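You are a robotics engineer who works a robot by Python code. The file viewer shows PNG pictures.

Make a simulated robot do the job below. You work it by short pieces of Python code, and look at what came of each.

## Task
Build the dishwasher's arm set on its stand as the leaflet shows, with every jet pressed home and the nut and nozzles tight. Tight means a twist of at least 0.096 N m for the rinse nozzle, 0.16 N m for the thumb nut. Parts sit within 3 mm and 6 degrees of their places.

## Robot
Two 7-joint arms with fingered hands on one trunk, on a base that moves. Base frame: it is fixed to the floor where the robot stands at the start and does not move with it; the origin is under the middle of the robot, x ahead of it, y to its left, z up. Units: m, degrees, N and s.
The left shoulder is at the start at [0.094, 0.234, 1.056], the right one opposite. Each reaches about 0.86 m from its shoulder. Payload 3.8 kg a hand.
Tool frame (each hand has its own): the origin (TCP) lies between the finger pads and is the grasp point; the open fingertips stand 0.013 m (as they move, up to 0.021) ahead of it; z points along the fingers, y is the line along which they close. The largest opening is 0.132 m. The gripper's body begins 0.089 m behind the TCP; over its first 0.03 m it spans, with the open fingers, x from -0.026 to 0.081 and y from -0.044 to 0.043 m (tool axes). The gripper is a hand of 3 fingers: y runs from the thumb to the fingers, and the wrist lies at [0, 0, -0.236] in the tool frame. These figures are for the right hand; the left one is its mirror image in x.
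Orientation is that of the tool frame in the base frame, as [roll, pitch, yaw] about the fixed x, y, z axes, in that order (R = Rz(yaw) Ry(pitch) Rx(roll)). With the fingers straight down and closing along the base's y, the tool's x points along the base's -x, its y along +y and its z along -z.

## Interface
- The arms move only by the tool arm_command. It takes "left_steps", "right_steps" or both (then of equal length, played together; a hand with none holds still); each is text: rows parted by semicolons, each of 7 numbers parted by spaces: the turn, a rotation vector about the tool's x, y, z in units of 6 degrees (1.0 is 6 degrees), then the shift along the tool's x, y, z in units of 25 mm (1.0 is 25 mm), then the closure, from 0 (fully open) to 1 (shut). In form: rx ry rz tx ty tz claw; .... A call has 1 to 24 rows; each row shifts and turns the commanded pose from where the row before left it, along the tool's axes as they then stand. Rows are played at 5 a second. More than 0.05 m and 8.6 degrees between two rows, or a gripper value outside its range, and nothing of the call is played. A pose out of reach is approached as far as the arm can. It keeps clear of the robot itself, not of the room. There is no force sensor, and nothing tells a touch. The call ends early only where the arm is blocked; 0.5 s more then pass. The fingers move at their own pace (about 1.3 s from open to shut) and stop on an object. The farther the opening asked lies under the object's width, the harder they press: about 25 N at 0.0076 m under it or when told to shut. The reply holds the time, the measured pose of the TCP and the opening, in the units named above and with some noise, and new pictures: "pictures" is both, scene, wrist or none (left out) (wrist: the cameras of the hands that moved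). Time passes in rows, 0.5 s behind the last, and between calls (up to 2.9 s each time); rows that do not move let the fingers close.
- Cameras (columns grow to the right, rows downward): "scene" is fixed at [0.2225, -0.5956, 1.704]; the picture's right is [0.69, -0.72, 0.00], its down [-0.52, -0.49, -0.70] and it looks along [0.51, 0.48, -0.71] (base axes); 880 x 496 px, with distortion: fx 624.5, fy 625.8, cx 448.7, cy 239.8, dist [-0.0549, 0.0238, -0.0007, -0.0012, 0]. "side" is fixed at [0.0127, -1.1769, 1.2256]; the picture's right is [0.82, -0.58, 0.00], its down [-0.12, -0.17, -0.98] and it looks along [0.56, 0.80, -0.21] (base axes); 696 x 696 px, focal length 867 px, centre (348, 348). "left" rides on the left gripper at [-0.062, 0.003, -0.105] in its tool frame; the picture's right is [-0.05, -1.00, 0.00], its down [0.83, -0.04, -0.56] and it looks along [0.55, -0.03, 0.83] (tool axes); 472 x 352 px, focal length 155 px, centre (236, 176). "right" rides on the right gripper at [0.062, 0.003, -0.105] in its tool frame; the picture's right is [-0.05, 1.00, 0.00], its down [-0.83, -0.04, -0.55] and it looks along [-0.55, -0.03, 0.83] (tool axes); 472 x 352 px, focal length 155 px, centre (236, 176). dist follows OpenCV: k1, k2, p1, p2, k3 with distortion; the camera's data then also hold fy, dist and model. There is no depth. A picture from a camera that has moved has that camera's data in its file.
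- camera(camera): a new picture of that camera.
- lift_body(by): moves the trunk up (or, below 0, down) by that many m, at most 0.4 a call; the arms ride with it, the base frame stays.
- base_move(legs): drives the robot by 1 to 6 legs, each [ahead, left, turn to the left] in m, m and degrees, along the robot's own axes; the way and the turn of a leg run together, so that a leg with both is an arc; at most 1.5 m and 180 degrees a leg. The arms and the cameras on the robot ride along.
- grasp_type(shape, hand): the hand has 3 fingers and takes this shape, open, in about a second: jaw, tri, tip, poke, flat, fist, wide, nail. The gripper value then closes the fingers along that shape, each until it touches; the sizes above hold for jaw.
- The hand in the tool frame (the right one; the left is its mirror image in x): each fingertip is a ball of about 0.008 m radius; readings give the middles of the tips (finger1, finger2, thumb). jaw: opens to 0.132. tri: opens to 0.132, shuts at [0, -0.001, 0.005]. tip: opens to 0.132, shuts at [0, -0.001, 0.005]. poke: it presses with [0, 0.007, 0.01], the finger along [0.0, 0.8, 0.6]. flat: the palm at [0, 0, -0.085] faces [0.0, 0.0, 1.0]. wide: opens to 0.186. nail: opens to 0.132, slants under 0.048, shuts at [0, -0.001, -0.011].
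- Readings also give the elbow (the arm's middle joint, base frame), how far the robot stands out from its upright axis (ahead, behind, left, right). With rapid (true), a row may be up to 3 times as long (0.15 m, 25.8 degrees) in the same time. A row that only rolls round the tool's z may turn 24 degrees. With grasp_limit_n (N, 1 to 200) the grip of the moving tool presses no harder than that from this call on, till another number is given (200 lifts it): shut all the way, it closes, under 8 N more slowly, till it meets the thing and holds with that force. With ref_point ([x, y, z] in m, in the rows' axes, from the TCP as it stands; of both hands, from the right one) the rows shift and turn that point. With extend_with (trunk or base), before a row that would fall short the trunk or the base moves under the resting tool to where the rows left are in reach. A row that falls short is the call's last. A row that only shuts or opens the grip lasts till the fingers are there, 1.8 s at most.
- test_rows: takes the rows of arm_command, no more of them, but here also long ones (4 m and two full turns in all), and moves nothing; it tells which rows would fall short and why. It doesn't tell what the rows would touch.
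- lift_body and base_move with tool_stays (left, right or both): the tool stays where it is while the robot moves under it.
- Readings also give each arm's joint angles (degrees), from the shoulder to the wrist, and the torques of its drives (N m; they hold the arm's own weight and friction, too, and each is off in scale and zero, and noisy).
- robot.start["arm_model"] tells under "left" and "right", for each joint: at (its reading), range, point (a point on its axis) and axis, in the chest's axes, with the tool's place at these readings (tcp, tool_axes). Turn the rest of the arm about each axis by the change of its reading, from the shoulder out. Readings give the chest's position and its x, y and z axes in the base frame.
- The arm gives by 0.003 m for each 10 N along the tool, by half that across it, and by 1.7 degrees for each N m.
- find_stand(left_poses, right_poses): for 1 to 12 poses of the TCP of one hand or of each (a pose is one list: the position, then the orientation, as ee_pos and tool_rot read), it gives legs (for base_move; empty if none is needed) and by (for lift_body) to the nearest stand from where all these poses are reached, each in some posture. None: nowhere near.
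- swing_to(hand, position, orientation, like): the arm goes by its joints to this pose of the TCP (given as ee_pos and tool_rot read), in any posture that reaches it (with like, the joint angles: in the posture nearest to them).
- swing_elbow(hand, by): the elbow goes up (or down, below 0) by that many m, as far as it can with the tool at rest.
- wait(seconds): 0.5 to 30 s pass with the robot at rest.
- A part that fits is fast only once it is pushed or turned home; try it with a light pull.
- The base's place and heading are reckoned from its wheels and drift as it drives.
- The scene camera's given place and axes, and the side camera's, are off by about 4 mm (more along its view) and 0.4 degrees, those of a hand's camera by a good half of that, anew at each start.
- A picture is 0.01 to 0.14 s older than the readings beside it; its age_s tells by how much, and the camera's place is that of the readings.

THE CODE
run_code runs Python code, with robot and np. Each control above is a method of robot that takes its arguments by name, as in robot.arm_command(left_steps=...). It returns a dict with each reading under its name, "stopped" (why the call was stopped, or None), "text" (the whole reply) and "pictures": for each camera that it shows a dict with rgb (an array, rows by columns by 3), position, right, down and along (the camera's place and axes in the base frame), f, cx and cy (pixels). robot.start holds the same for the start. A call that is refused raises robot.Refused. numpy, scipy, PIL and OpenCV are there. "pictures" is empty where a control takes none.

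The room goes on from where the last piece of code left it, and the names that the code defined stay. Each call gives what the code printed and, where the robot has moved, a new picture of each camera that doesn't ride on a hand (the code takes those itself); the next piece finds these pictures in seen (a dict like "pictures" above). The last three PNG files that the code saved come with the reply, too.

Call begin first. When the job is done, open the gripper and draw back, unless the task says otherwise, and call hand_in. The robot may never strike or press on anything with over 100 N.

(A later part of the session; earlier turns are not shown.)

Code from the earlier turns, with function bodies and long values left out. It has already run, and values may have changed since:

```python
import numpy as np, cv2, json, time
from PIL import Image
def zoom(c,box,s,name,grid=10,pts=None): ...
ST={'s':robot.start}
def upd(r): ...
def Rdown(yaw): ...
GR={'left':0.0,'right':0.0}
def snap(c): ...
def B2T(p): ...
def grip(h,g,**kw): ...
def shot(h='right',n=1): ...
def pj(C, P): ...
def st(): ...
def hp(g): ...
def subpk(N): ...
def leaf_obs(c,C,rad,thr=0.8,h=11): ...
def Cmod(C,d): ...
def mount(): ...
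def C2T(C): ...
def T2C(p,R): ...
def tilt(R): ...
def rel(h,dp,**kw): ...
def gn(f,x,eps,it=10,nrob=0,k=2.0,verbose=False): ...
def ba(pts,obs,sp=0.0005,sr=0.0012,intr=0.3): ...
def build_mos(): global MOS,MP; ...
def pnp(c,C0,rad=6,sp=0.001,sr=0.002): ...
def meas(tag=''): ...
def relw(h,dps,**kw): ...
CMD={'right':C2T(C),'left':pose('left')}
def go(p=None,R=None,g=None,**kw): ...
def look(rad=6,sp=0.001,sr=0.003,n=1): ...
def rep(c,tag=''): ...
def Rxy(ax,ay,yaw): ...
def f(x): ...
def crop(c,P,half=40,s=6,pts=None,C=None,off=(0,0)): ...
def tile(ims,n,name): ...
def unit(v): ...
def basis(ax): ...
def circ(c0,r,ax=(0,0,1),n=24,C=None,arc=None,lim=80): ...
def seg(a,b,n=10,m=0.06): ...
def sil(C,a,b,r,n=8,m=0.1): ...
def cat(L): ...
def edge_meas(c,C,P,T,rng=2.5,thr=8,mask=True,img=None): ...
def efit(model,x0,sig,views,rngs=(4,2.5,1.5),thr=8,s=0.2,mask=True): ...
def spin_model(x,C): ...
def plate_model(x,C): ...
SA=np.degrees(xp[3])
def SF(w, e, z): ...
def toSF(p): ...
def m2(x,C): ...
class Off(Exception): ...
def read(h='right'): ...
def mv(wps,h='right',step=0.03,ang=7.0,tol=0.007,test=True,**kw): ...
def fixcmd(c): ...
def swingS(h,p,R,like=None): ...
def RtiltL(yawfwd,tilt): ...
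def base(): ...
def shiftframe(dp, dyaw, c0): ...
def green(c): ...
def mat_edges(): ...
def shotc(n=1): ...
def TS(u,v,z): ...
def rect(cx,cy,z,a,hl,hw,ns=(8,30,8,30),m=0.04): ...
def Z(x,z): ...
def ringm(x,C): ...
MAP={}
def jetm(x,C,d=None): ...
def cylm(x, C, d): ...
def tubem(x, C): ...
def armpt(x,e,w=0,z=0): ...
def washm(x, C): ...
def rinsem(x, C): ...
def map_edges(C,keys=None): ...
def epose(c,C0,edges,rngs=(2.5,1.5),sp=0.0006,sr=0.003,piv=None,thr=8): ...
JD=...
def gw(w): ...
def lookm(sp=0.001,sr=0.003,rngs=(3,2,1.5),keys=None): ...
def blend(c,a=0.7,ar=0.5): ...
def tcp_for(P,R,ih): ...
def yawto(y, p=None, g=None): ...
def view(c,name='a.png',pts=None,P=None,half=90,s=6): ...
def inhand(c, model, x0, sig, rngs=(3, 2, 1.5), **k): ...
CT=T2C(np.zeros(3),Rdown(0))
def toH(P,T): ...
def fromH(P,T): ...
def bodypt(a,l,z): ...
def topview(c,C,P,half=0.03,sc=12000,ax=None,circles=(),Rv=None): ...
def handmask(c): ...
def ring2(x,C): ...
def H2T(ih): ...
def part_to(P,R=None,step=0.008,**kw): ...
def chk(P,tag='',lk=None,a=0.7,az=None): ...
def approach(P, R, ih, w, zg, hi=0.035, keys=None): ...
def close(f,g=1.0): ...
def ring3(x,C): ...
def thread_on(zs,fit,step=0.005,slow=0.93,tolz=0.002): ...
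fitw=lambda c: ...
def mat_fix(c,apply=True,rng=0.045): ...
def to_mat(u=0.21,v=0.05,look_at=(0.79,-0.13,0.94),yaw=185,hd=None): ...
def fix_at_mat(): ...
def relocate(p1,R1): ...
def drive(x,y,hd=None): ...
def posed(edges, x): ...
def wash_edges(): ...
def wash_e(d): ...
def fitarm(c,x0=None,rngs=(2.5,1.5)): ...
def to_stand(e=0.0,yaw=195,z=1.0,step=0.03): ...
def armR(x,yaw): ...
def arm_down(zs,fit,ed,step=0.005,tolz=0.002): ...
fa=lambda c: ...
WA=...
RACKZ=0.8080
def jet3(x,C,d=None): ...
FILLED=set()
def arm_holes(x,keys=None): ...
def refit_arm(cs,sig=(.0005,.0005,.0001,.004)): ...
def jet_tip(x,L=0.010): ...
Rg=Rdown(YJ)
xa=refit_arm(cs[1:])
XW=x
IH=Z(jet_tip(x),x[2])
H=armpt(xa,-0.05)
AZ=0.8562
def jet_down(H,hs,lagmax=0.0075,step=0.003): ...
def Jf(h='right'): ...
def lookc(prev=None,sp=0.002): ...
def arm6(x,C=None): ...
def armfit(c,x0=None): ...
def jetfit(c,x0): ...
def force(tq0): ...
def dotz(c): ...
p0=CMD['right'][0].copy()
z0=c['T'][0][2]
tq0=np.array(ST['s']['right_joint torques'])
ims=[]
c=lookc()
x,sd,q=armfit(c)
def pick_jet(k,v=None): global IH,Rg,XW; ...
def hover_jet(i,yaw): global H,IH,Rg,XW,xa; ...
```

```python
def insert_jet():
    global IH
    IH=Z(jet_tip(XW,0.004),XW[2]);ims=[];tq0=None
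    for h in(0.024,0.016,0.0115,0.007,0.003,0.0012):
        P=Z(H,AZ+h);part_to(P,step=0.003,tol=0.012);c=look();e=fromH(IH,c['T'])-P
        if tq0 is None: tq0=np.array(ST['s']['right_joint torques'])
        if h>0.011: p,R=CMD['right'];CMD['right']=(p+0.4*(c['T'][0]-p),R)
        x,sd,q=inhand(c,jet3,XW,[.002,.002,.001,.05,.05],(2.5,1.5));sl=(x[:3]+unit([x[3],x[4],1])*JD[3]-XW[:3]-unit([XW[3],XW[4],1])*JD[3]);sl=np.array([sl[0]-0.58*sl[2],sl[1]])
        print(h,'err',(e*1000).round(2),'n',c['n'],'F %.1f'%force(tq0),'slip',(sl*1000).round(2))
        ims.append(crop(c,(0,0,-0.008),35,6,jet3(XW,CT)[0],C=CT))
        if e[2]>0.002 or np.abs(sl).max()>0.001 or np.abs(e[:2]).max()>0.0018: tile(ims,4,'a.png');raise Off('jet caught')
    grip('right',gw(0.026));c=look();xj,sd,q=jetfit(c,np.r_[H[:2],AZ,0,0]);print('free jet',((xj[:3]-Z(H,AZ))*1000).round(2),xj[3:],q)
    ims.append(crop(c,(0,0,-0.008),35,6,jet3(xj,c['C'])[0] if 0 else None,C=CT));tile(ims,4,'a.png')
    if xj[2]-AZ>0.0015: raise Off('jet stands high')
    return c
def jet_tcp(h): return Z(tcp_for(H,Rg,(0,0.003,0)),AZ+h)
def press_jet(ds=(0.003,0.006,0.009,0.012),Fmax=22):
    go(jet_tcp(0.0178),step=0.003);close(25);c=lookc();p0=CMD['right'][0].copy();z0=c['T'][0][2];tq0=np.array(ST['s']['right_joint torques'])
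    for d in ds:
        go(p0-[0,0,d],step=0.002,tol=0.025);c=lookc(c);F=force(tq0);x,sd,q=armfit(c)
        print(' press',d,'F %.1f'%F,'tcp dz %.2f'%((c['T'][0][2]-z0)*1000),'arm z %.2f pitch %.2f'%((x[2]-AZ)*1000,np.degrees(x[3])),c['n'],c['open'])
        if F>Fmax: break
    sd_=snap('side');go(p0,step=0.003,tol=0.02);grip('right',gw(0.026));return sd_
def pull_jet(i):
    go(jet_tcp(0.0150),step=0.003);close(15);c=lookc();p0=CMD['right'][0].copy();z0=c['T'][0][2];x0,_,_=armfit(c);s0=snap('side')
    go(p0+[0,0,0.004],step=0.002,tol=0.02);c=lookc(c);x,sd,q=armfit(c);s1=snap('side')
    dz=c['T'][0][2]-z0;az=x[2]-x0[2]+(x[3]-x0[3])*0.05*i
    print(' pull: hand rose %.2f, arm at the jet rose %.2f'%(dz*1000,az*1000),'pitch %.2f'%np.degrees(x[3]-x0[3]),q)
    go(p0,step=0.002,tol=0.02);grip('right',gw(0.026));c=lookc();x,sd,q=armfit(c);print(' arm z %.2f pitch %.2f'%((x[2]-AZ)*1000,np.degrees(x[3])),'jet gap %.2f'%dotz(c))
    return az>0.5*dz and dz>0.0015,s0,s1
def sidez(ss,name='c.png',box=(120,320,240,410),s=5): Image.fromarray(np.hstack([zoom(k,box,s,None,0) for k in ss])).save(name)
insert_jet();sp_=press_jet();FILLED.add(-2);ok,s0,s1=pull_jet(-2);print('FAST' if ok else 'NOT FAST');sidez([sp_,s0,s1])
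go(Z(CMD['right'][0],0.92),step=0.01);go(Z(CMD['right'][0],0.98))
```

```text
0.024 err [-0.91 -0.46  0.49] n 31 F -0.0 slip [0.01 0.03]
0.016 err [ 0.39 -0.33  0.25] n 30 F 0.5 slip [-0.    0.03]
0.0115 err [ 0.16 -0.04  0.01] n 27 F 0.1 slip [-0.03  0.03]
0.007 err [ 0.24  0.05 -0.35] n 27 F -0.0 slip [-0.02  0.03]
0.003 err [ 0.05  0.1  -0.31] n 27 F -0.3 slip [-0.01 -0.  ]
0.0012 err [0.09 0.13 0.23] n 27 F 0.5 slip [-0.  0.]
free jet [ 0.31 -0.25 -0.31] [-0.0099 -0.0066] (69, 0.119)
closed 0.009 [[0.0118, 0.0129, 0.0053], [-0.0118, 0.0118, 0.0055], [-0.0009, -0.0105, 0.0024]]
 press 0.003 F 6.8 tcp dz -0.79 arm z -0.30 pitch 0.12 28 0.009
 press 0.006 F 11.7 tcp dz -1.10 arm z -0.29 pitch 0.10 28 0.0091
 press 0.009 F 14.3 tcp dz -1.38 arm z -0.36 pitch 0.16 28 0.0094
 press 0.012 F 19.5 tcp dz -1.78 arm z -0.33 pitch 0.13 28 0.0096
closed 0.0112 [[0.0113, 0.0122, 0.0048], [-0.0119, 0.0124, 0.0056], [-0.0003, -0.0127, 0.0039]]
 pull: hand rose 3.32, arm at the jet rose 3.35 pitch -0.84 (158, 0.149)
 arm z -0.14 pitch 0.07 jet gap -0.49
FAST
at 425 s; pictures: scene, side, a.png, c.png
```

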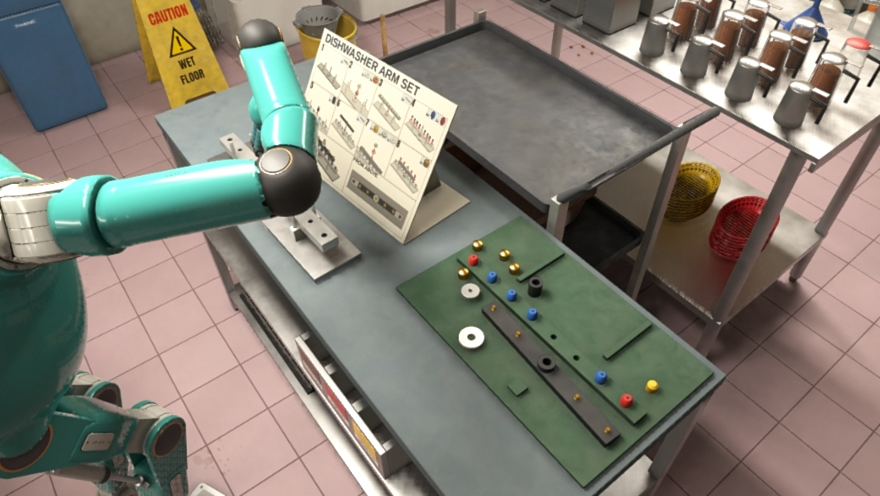

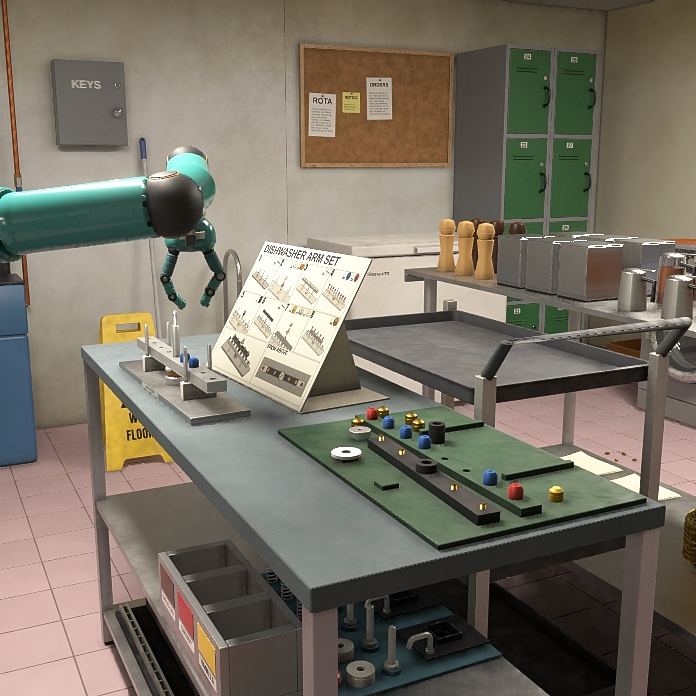

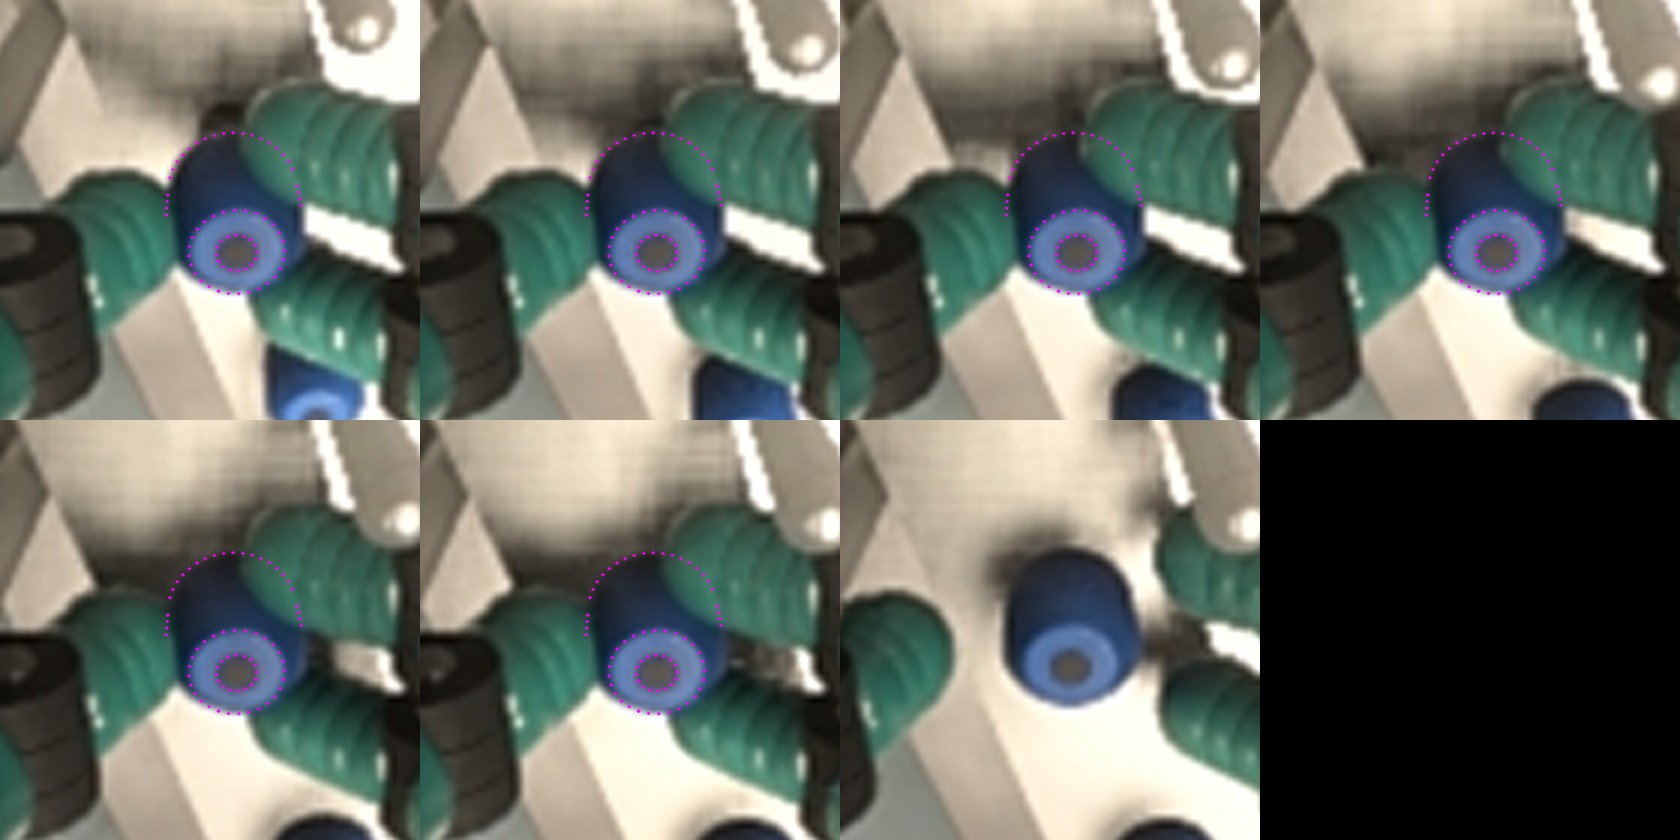

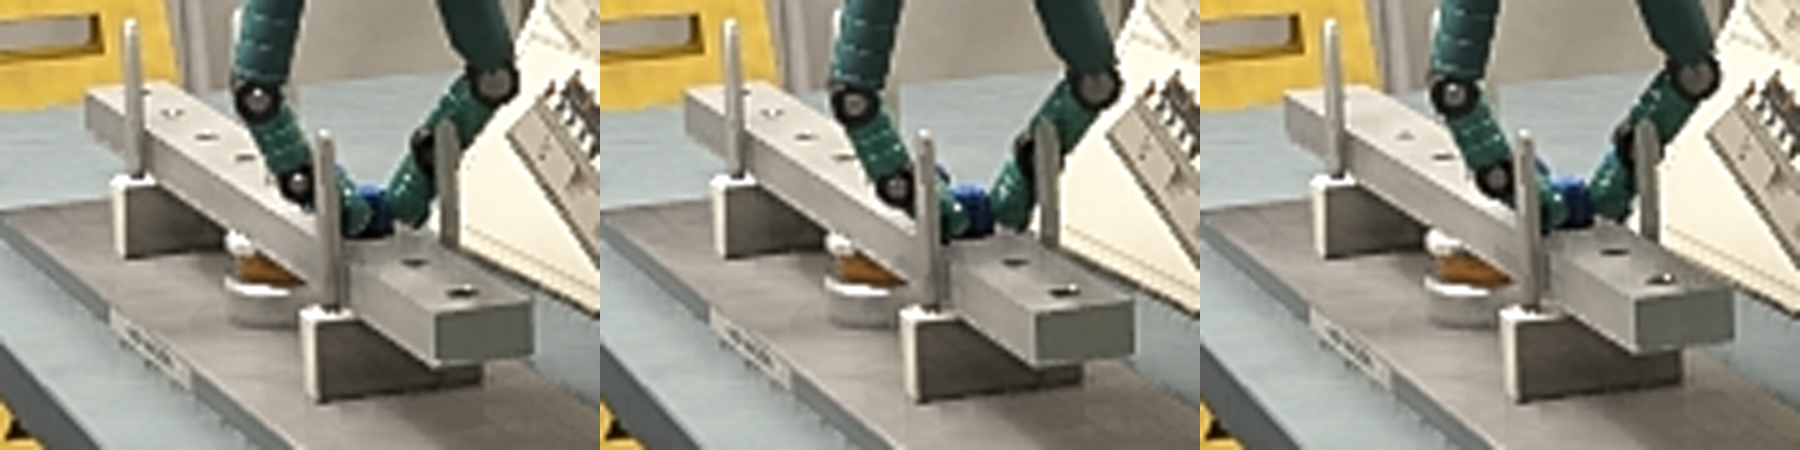

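```python
pick_jet('j7');hover_jet(-3,SA+285);insert_jet()
sp_=press_jet();FILLED.add(-3);ok,s0,s1=pull_jet(-3);print('FAST' if ok else 'NOT FAST');sidez([sp_,s0,s1])
go(Z(CMD['right'][0],0.92),step=0.01);go(Z(CMD['right'][0],0.98))
```

```text
matfix 4.5 1.5 score 528 next 304
(438, 0.138)
fix [-0.8  0.4 -1.1] 0.54
 [ 793.5  -403.89  857.49] [  0.16   0.19 171.91] n (301, 0.175) cam-cmd [ 1.18  1.34 -0.21] [ 0.19 -0.16 -0.09]
 [ 791.54 -405.13  838.7 ] [  0.14   0.14 171.91] n (285, 0.165) cam-cmd [-0.78  0.11 -0.  ] [ 0.14 -0.14 -0.09]
 [ 792.81 -405.1   822.93] [  0.17   0.22 171.91] n (233, 0.164) cam-cmd [0.49 0.13 0.23] [ 0.18 -0.13 -0.06]
closed 0.0126 [[0.0115, 0.0129, 0.0053], [-0.0122, 0.0111, 0.0045], [-0.0004, -0.0139, 0.0033]]
ih [  0.83  -2.11 -14.03   9.75   4.36] (49, 0.134)
ih [  0.94  -2.17 -13.86  14.25   7.93] (49, 0.145) 0.0126
n 58
fix [ 2.6  2.  -0.9] -0.61
0.95 part err [ 0.34 -0.13  0.73] tilt [-0.05  0.06] n 48 open 0.0124 tq [9.58, 6.31, 4.8, -1.0, -0.05, 0.01, -0.1]
0.912 part err [-0.44  0.99  0.15] tilt [-0.    0.12] n 39 open 0.0124 tq [9.42, 6.97, 4.97, -1.02, 0.03, 0.08, -0.14]
0.895 part err [-0.91 -0.01 -0.61] tilt [-0.04  0.08] n 36 open 0.0124 tq [9.63, 6.98, 5.12, -0.53, 0.01, 0.04, -0.09]
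ih [  0.38  -1.9  -13.98  25.97 -12.08] [  0.12  -1.78 -13.98]
arm [  0.17  -0.46 856.22] 0.205 (362, 0.17)
hole [ 0.   -0.19] 4.61 (64, 0.063)
0.024 err [ 0.44 -0.28 -0.21] n 34 F -0.0 slip [0.09 0.19]
0.016 err [-0.5  -0.99  0.33] n 30 F -0.3 slip [0.15 0.2 ]
0.0115 err [ 0.42 -0.29  0.09] n 29 F -0.2 slip [0.17 0.19]
0.007 err [ 0.41 -0.11  0.02] n 30 F 0.1 slip [0.22 0.13]
0.003 err [0.11 0.17 0.51] n 28 F 0.0 slip [0.17 0.02]
0.0012 err [0.08 0.24 0.15] n 26 F -0.1 slip [0.15 0.  ]
free jet [ 0.27  0.13 -1.34] [-0.0125  0.0117] (70, 0.19)
closed 0.0104 [[0.0112, 0.0124, 0.0054], [-0.0117, 0.0122, 0.0032], [0.0005, -0.0125, 0.0032]]
 press 0.003 F 3.6 tcp dz -0.94 arm z -0.33 pitch 0.50 28 0.0105
 press 0.006 F 7.3 tcp dz -1.13 arm z -0.11 pitch 0.41 28 0.0105
 press 0.009 F 12.7 tcp dz -1.58 arm z -0.33 pitch 0.45 28 0.0105
 press 0.012 F 17.5 tcp dz -2.09 arm z 0.40 pitch 0.31 27 0.0111
closed 0.0123 [[0.0117, 0.0137, 0.0057], [-0.0124, 0.0116, 0.0056], [0.0, -0.0125, 0.0032]]
 pull: hand rose 4.41, arm at the jet rose 0.70 pitch -0.21 (131, 0.146)
 arm z 0.38 pitch -0.06 jet gap -1.10
NOT FAST
at 479 s; pictures: scene, side, b.png, a.png, c.png
```

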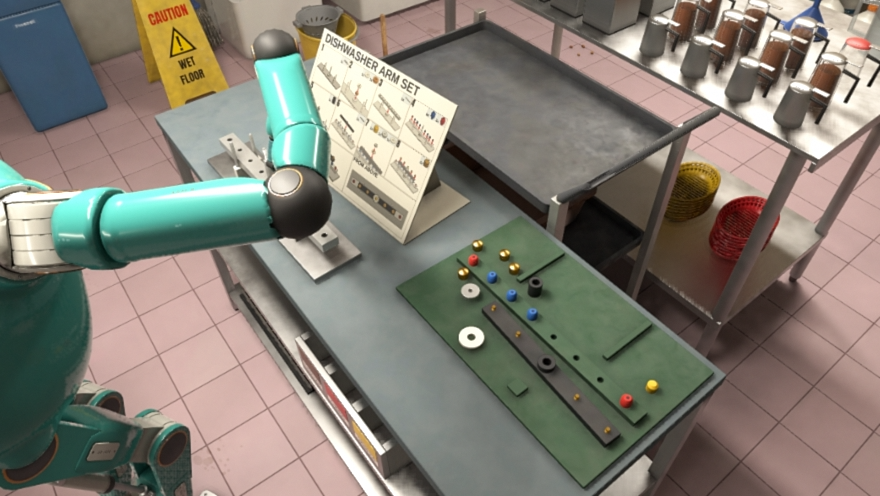

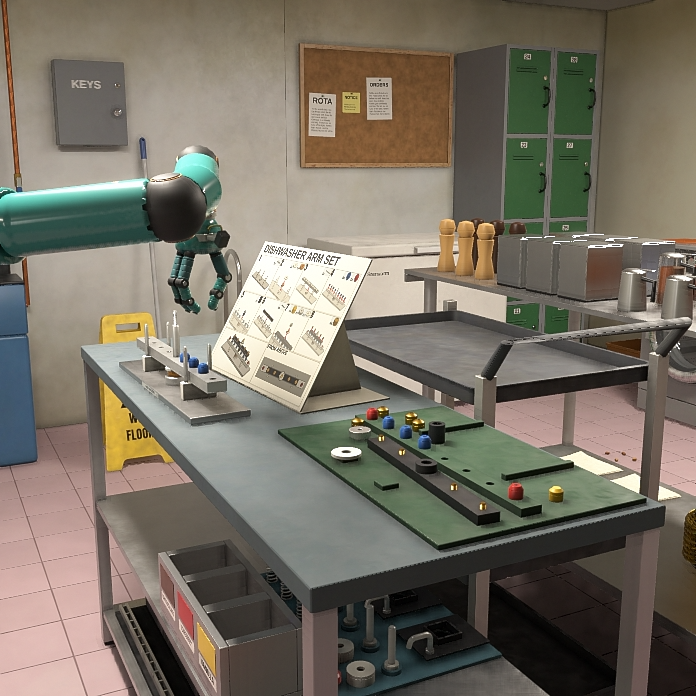

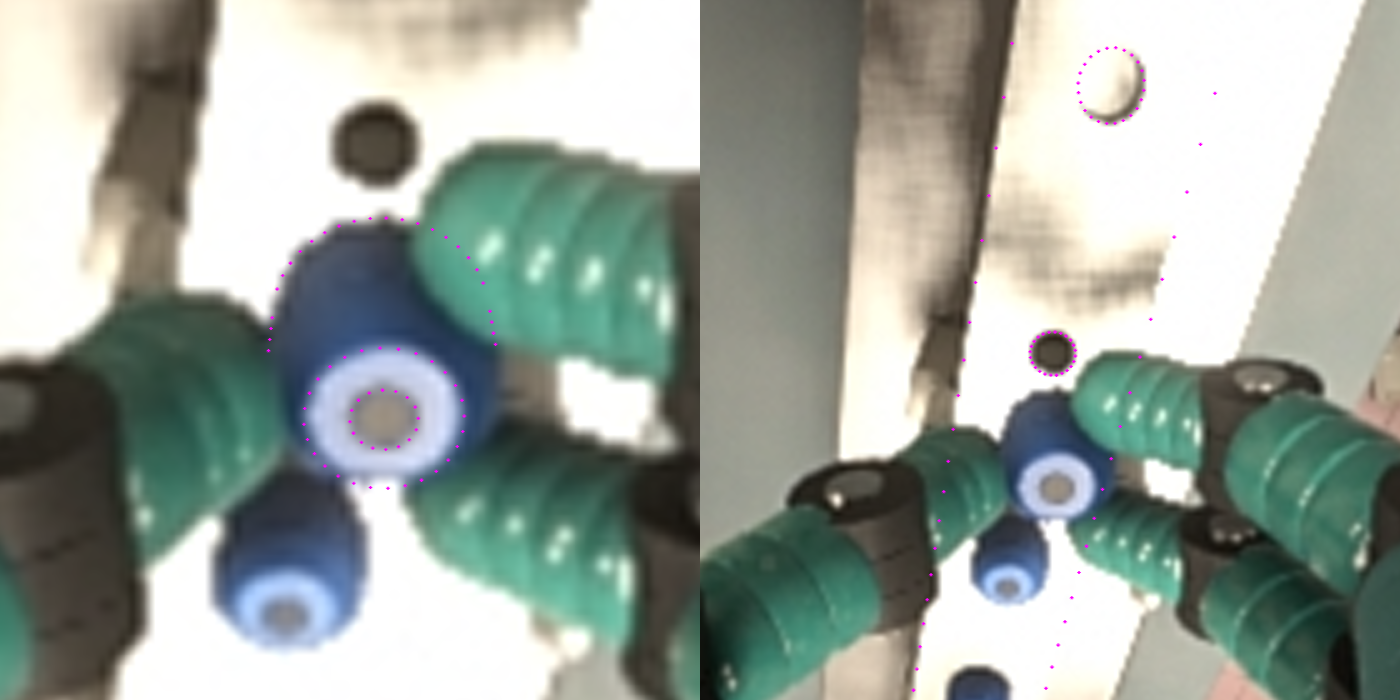

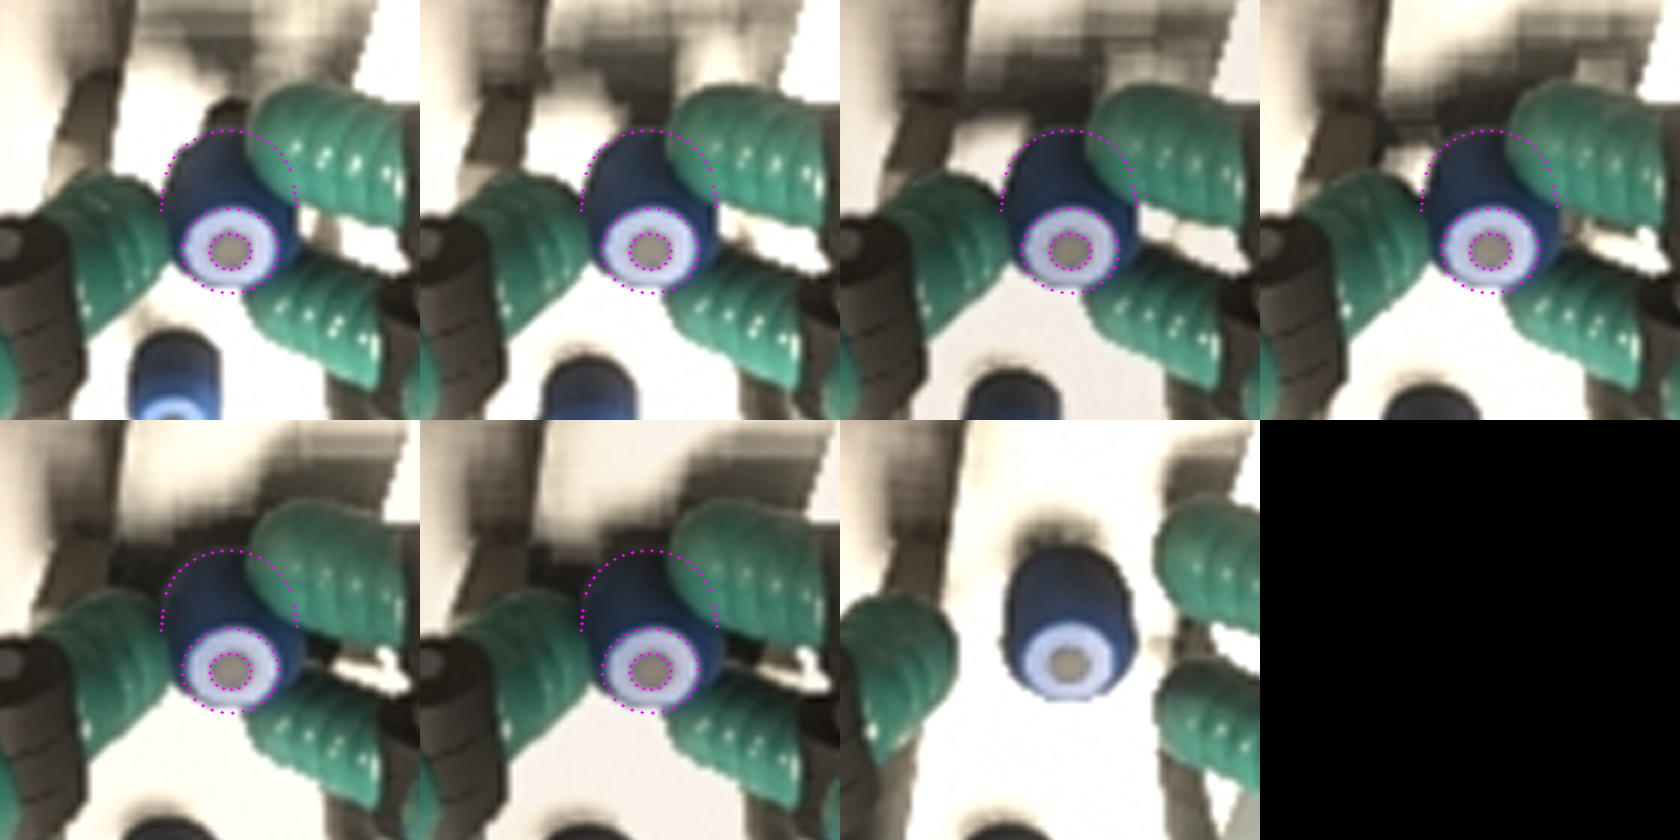

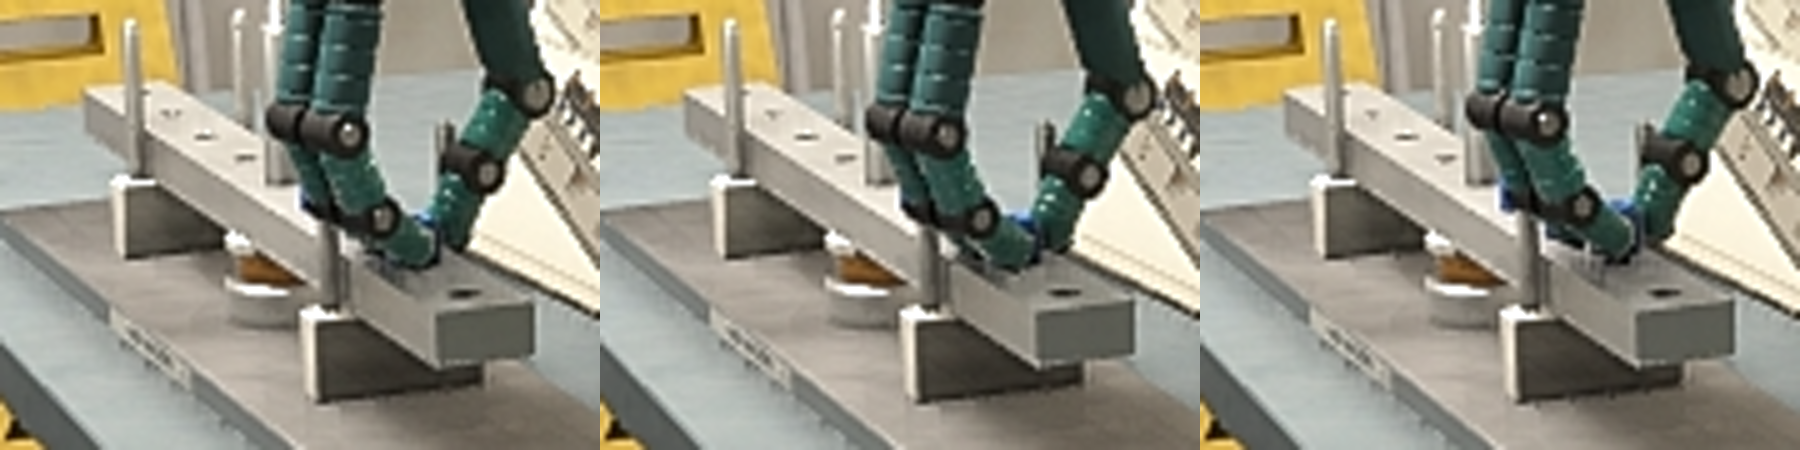

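```python
def press_jet(ds=(0.004,0.008,0.012,0.015,0.018),Fmax=24,h=0.0185):
    go(jet_tcp(h),step=0.003);close(25);c=lookc();p0=CMD['right'][0].copy();z0=c['T'][0][2];tq0=np.array(ST['s']['right_joint torques'])
    for d in ds:
        go(p0-[0,0,d],step=0.002,tol=0.03);c=lookc(c);F=force(tq0);x,sd,q=armfit(c)
        print(' press',d,'F %.1f'%F,'tcp dz %.2f'%((c['T'][0][2]-z0)*1000),'xy',((c['T'][0]-p0)[:2]*1000).round(1),'arm z %.2f pitch %.2f'%((x[2]-AZ)*1000,np.degrees(x[3])),c['n'],c['open'])
        if F>Fmax: break
    sd_=snap('side');go(p0,step=0.003,tol=0.02);grip('right',gw(0.026));return sd_
go(jet_tcp(0.06),step=0.015);c=look();rep(c);blend(c,0.6,0.3);go(jet_tcp(0.03),step=0.006);c=look();rep(c);blend(c,0.4,0.3)
sp_=press_jet();ok,s0,s1=pull_jet(-3);print('FAST' if ok else 'NOT FAST');sidez([sp_,s0,s1])
```

```text
[675.95 202.75 916.26] [ -0.     0.1  -81.46] n 36 cam-cmd [ 0.54 -0.03  0.06] [0.1  0.   0.03]
 [675.37 202.31 886.1 ] [ -0.02   0.05 -81.48] n 28 cam-cmd [-0.03 -0.47 -0.1 ] [0.02 0.02 0.  ]
closed 0.0098 [[0.012, 0.0138, 0.0046], [-0.012, 0.0115, 0.005], [-0.0002, -0.0108, 0.0028]]
 press 0.004 F 4.9 tcp dz -0.84 xy [0.5 0.5] arm z 0.02 pitch -0.04 29 0.0101
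 press 0.008 F 11.3 tcp dz -1.49 xy [0.6 0.6] arm z 0.75 pitch 0.48 29 0.0104
 press 0.012 F 18.1 tcp dz -2.04 xy [0.7 0.7] arm z 0.35 pitch 0.42 29 0.011
 press 0.015 F 19.8 tcp dz -2.73 xy [0.8 0.8] arm z 0.18 pitch 0.42 29 0.012
 press 0.018 F 25.9 tcp dz -3.31 xy [1.  0.9] arm z 0.53 pitch 0.19 29 0.0126
closed 0.0097 [[0.0112, 0.0122, 0.0044], [-0.0121, 0.0115, 0.0045], [-0.0006, -0.0135, 0.0032]]
 pull: hand rose 3.92, arm at the jet rose 0.42 pitch -0.13 (134, 0.171)
 arm z 0.49 pitch -0.07 jet gap -1.17
NOT FAST
at 497 s; pictures: scene, side, c.png
```

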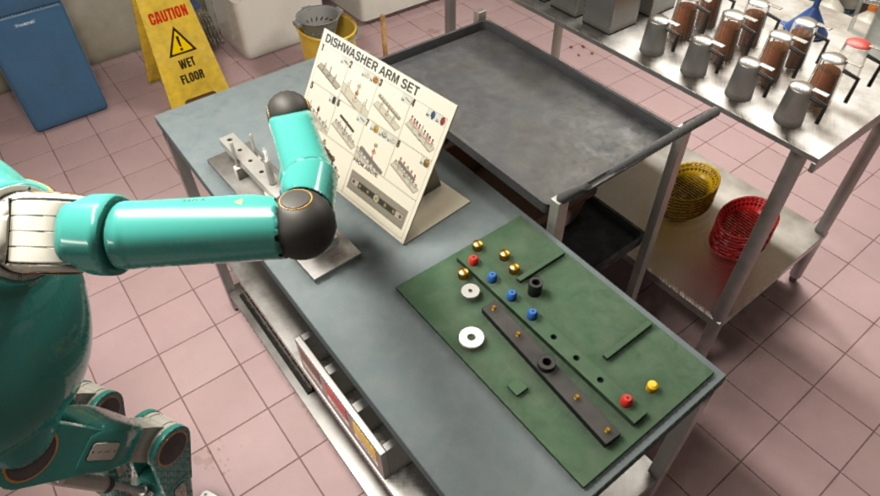

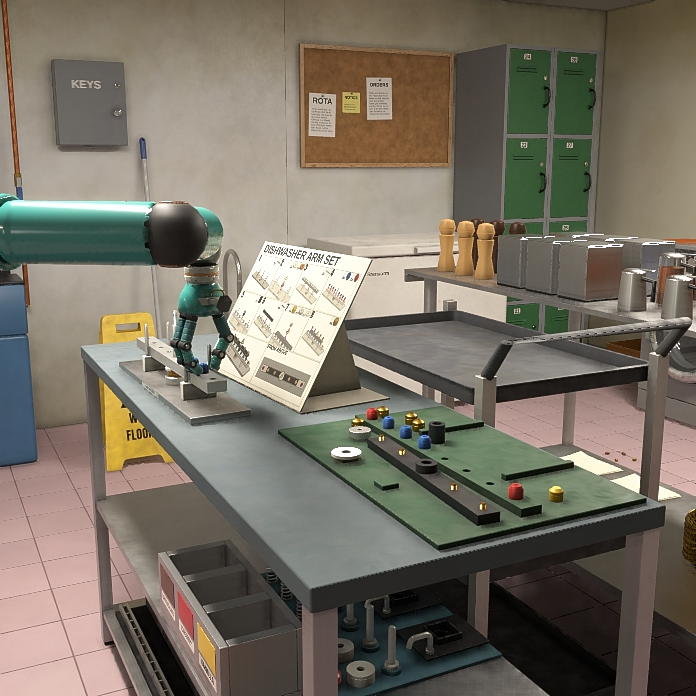

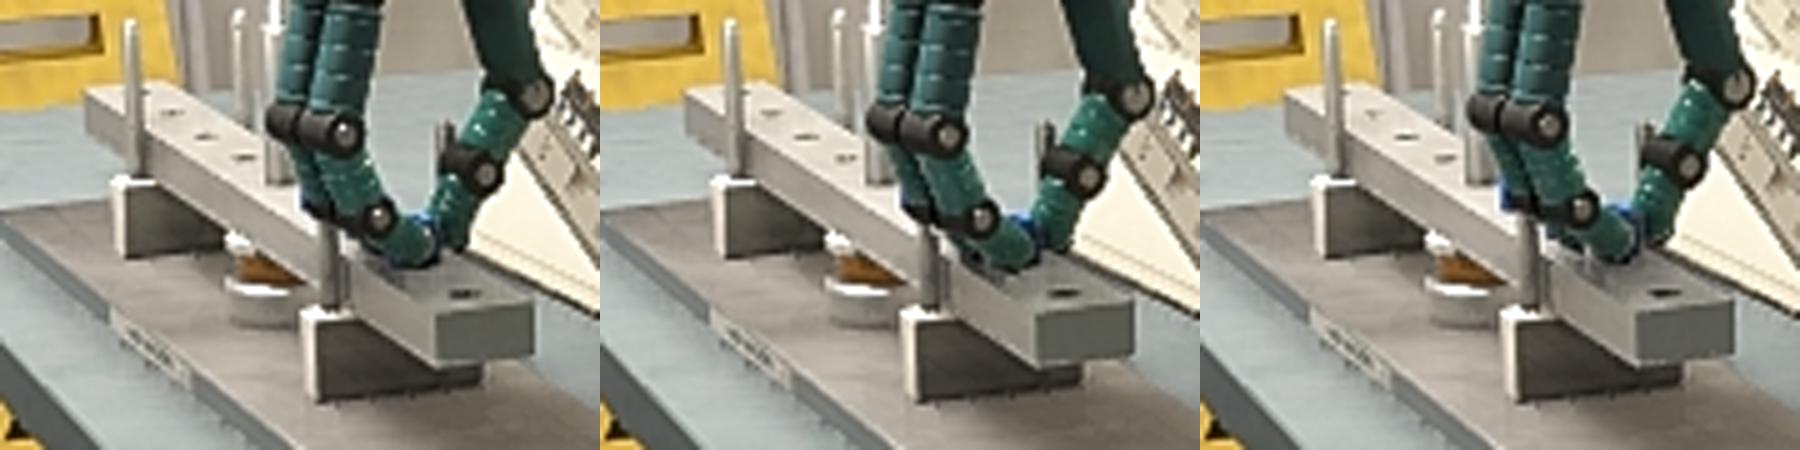

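```python
go(Z(CMD['right'][0],0.92),step=0.01);go(Z(CMD['right'][0],0.98))
ims=[];ims2=[]
def shape(s,h='right'):
    r=upd(robot.grasp_type(shape=s,hand=h));GR[h]=0.0;return r
go(R=Rdown(SA+250))
for sh,g in(('poke',0),('poke',1),('fist',1),('jaw',1)):
    if ST['s']['right_shape']!=sh: shape(sh)
    grip('right',g,grasp_limit_n=25);upd(robot.wait(seconds=1));print(sh,g,ST['s']['right_opening'],ST['s']['right_fingertips'])
    ims.append(zoom(snap('side'),(160,240,250,330),5,None,0));ims2.append(crop(shot(),(0,0,0),75,3,C=CT))
tile(ims+ims2,4,'a.png')
```

```text
poke 0 0.0 [[0.0125, 0.0148, -0.02], [-0.0122, 0.015, -0.0204], [-0.0007, 0.0254, -0.0151]]
poke 1 0.0 [[0.0125, 0.0148, -0.02], [-0.0122, 0.015, -0.0204], [-0.0007, 0.0254, -0.0151]]
fist 1 0.0 [[0.0122, -0.0355, -0.0762], [-0.0119, -0.0349, -0.0763], [-0.0002, 0.008, -0.006]]
jaw 1 0.0 [[0.0112, -0.0278, -0.0179], [-0.0121, -0.0282, -0.0182], [-0.0001, -0.0006, 0.0038]]
at 517 s; pictures: scene, side, a.png
```

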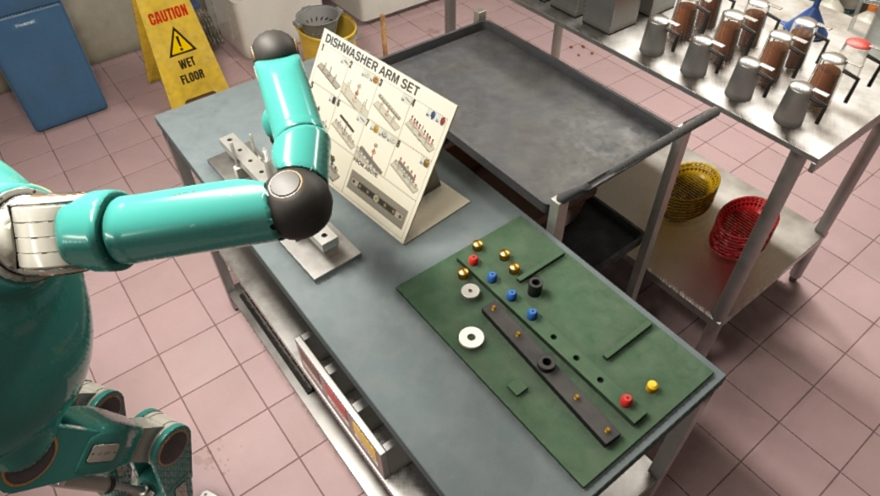

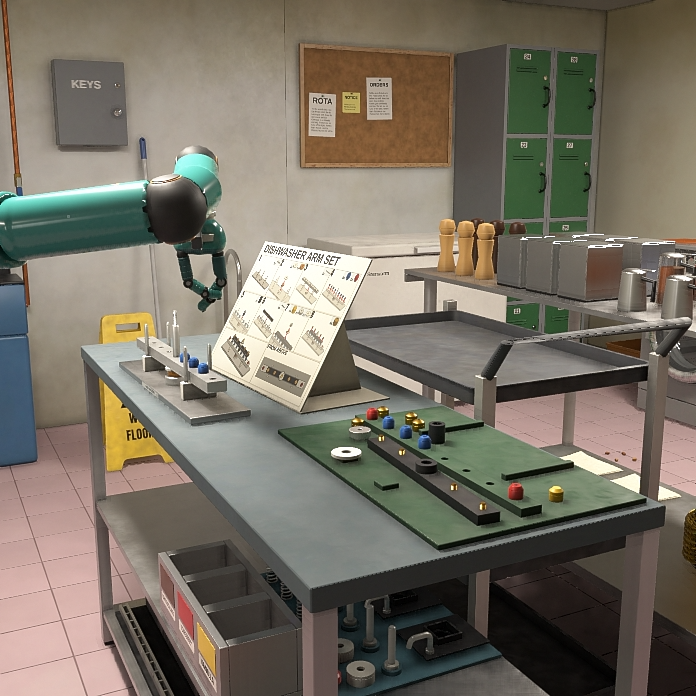

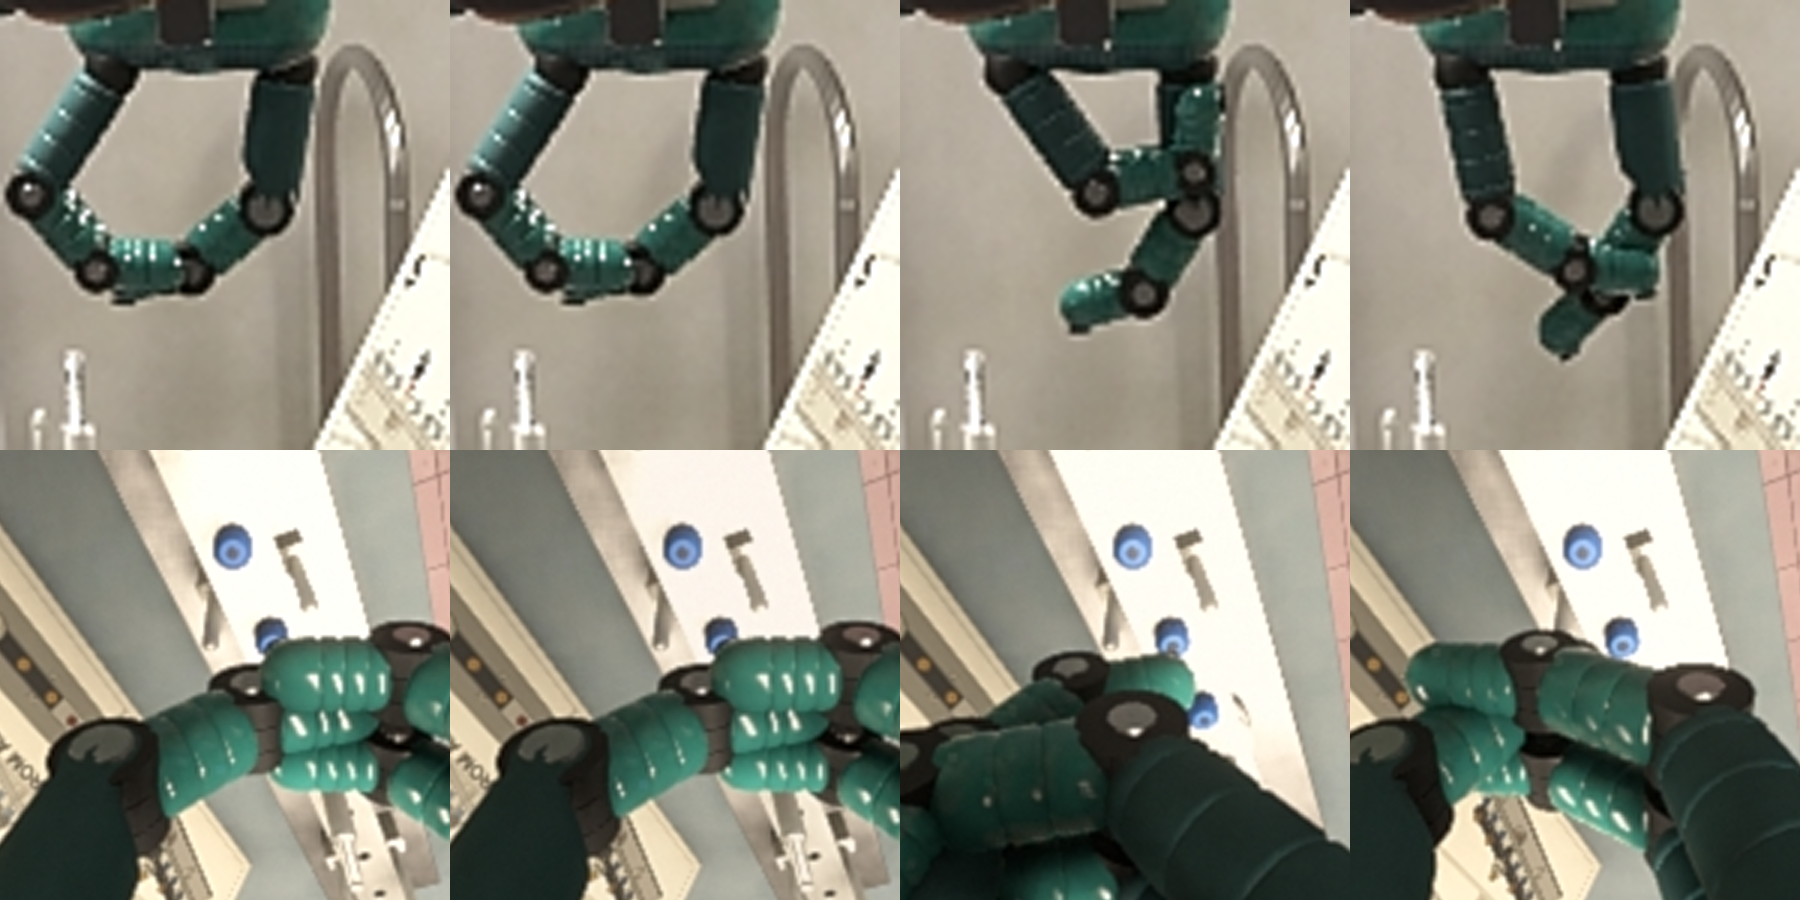

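```python
go(Z(CMD['right'][0],1.0))
grip('right',0,grasp_limit_n=200);upd(robot.wait(seconds=1));print(ST['s']['right_opening'],ST['s']['right_fingertips'])
ims=[zoom(snap('side'),(150,220,260,330),5,None,0)]
if ST['s']['right_opening']<0.12:
    for sh in('flat','wide','jaw'):
        shape(sh);upd(robot.wait(seconds=1));print(sh,ST['s']['right_opening'],ST['s']['right_fingertips']);ims.append(zoom(snap('side'),(150,220,260,330),5,None,0))
tile(ims,len(ims),'a.png')
```

```text
0.1321 [[0.0122, 0.0741, 0.0049], [-0.0126, 0.074, 0.0052], [0.0001, -0.0756, 0.0033]]
at 522 s; pictures: scene, side, a.png
```

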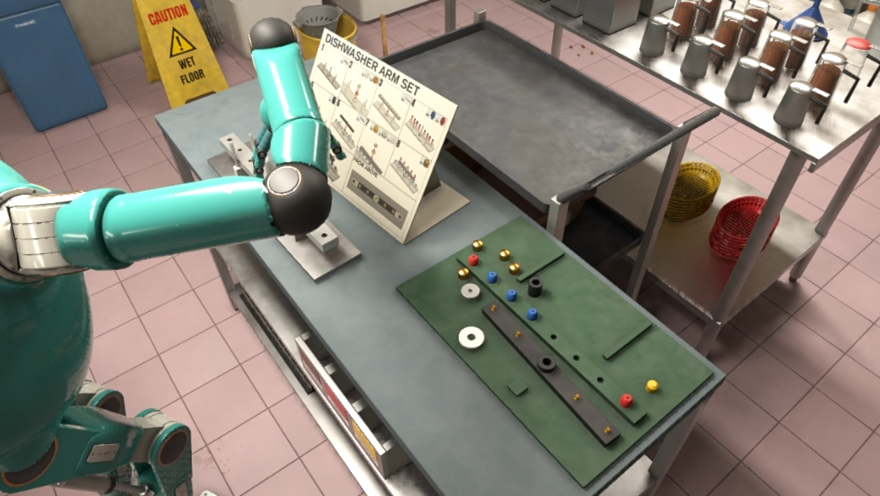

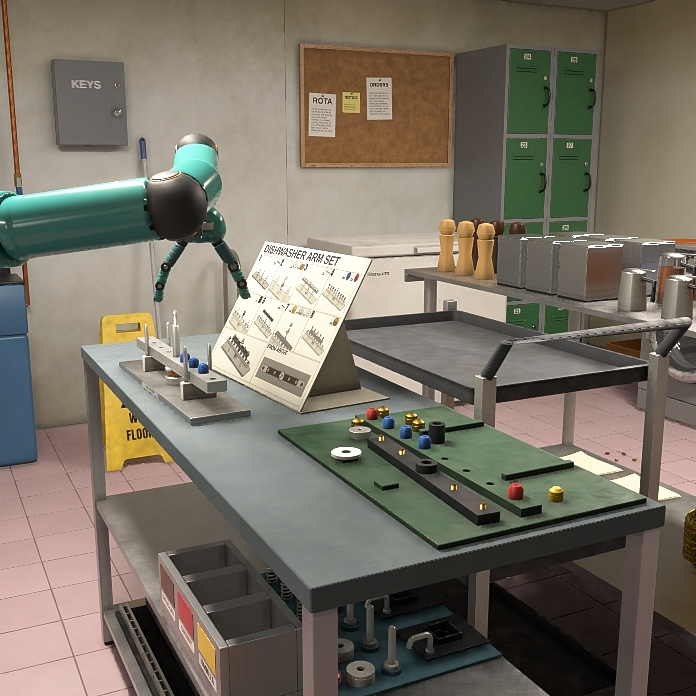

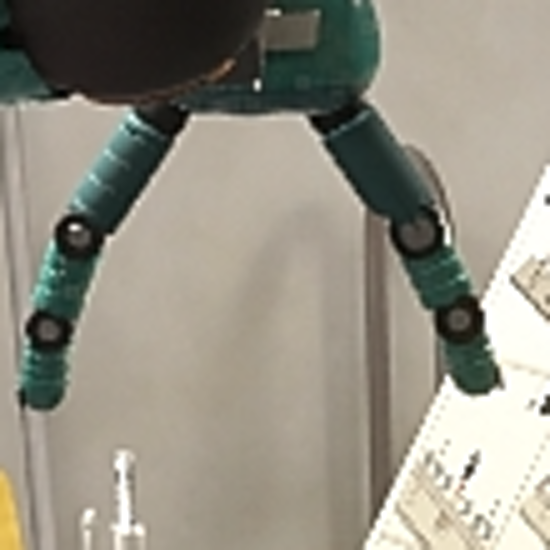

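```python
Rg=Rdown(SA+285);grip('right',0.7);grip('right',1.0,grasp_limit_n=25);upd(robot.wait(seconds=1));print(ST['s']['right_fingertips'])
def top_tcp(h): return Z(tcp_for(H,Rg,(0,-0.0075,0)),AZ+JD[3]+h)
go(top_tcp(0.08),Rg);c=look();rep(c);blend(c,0.7,0.3)
go(top_tcp(0.04),step=0.01);c=look();rep(c);blend(c,0.5,0.3)
xj,sd,q=efit(jet3,np.r_[H[:2],AZ,0,0],[.001,.001,.0001,.01,.01],[c],(3,2,1.5));print('jet',((xj[:3]-Z(H,AZ))*1000).round(2),xj[3:],q)
go(top_tcp(0.018),step=0.005);c=lookc();rep(c);tq0=np.array(ST['s']['right_joint torques']);ims=[];ss=[]
for h in(0.014,0.010,0.006,0.002,-0.002,-0.006):
    go(top_tcp(h),step=0.002,tol=0.03);c=lookc(c);F=force(tq0)
    print(h,'F %.1f'%F,'tcp',((c['T'][0]-top_tcp(0))*1000).round(2),c['n'],c['tips'])
    ims.append(crop(c,(0,0,-0.008),35,6,C=CT));ss.append(snap('side'))
    if F>27: break
tile(ims,3,'a.png');sidez([ss[0],ss[-1]],box=(160,320,240,410),s=9)
go(top_tcp(0.03),step=0.004,tol=0.02)
```

```text
[[0.0129, 0.0, 0.003], [-0.0117, -0.0004, 0.0025], [-0.0004, -0.0018, 0.0018]]
 [664.44 200.19 953.9 ] [  0.05  -0.06 -81.58] n 56 cam-cmd [-0.58 -1.03  0.28] [-0.06 -0.05 -0.09]
 [665.68 201.12 913.46] [  0.04  -0.08 -81.59] n 50 cam-cmd [ 0.66 -0.1  -0.16] [-0.06 -0.02 -0.08]
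jet [ 0.44 -0.58 -0.01] [-0.0143  0.0072] (43, 0.13)
 [664.48 201.44 892.07] [ -0.02  -0.05 -81.57] n 44 cam-cmd [-0.54  0.22  0.46] [-0.02  0.04 -0.03]
0.014 F 0.1 tcp [-0.34  0.53 13.73] 40 [[0.0129, 0.0, 0.003], [-0.0117, -0.0004, 0.0025], [-0.0004, -0.0018, 0.0018]]
0.01 F 2.8 tcp [-0.29  1.03 11.82] 40 [[0.0129, 0.0, 0.003], [-0.0117, -0.0004, 0.0025], [-0.0008, -0.0015, 0.0008]]
0.006 F 11.2 tcp [ 0.69  1.17 10.92] 40 [[0.0129, 0.0, 0.003], [-0.0117, -0.0004, 0.0025], [-0.0001, -0.0007, -0.0005]]
0.002 F 17.0 tcp [ 0.9   1.21 10.64] 40 [[0.0119, 0.0009, 0.0039], [-0.0114, 0.001, 0.004], [-0.0001, -0.0007, -0.0005]]
-0.002 F 24.0 tcp [ 1.59  1.32 10.01] 39 [[0.0119, 0.0018, 0.0037], [-0.0123, 0.0021, 0.0038], [-0.0001, -0.0007, -0.0005]]
-0.006 F 29.4 tcp [2.13 1.41 9.77] 38 [[0.0127, 0.0033, 0.0054], [-0.0124, 0.0032, 0.0053], [-0.0013, -0.0011, -0.001]]
at 539 s; pictures: scene, side, a.png, c.png
```

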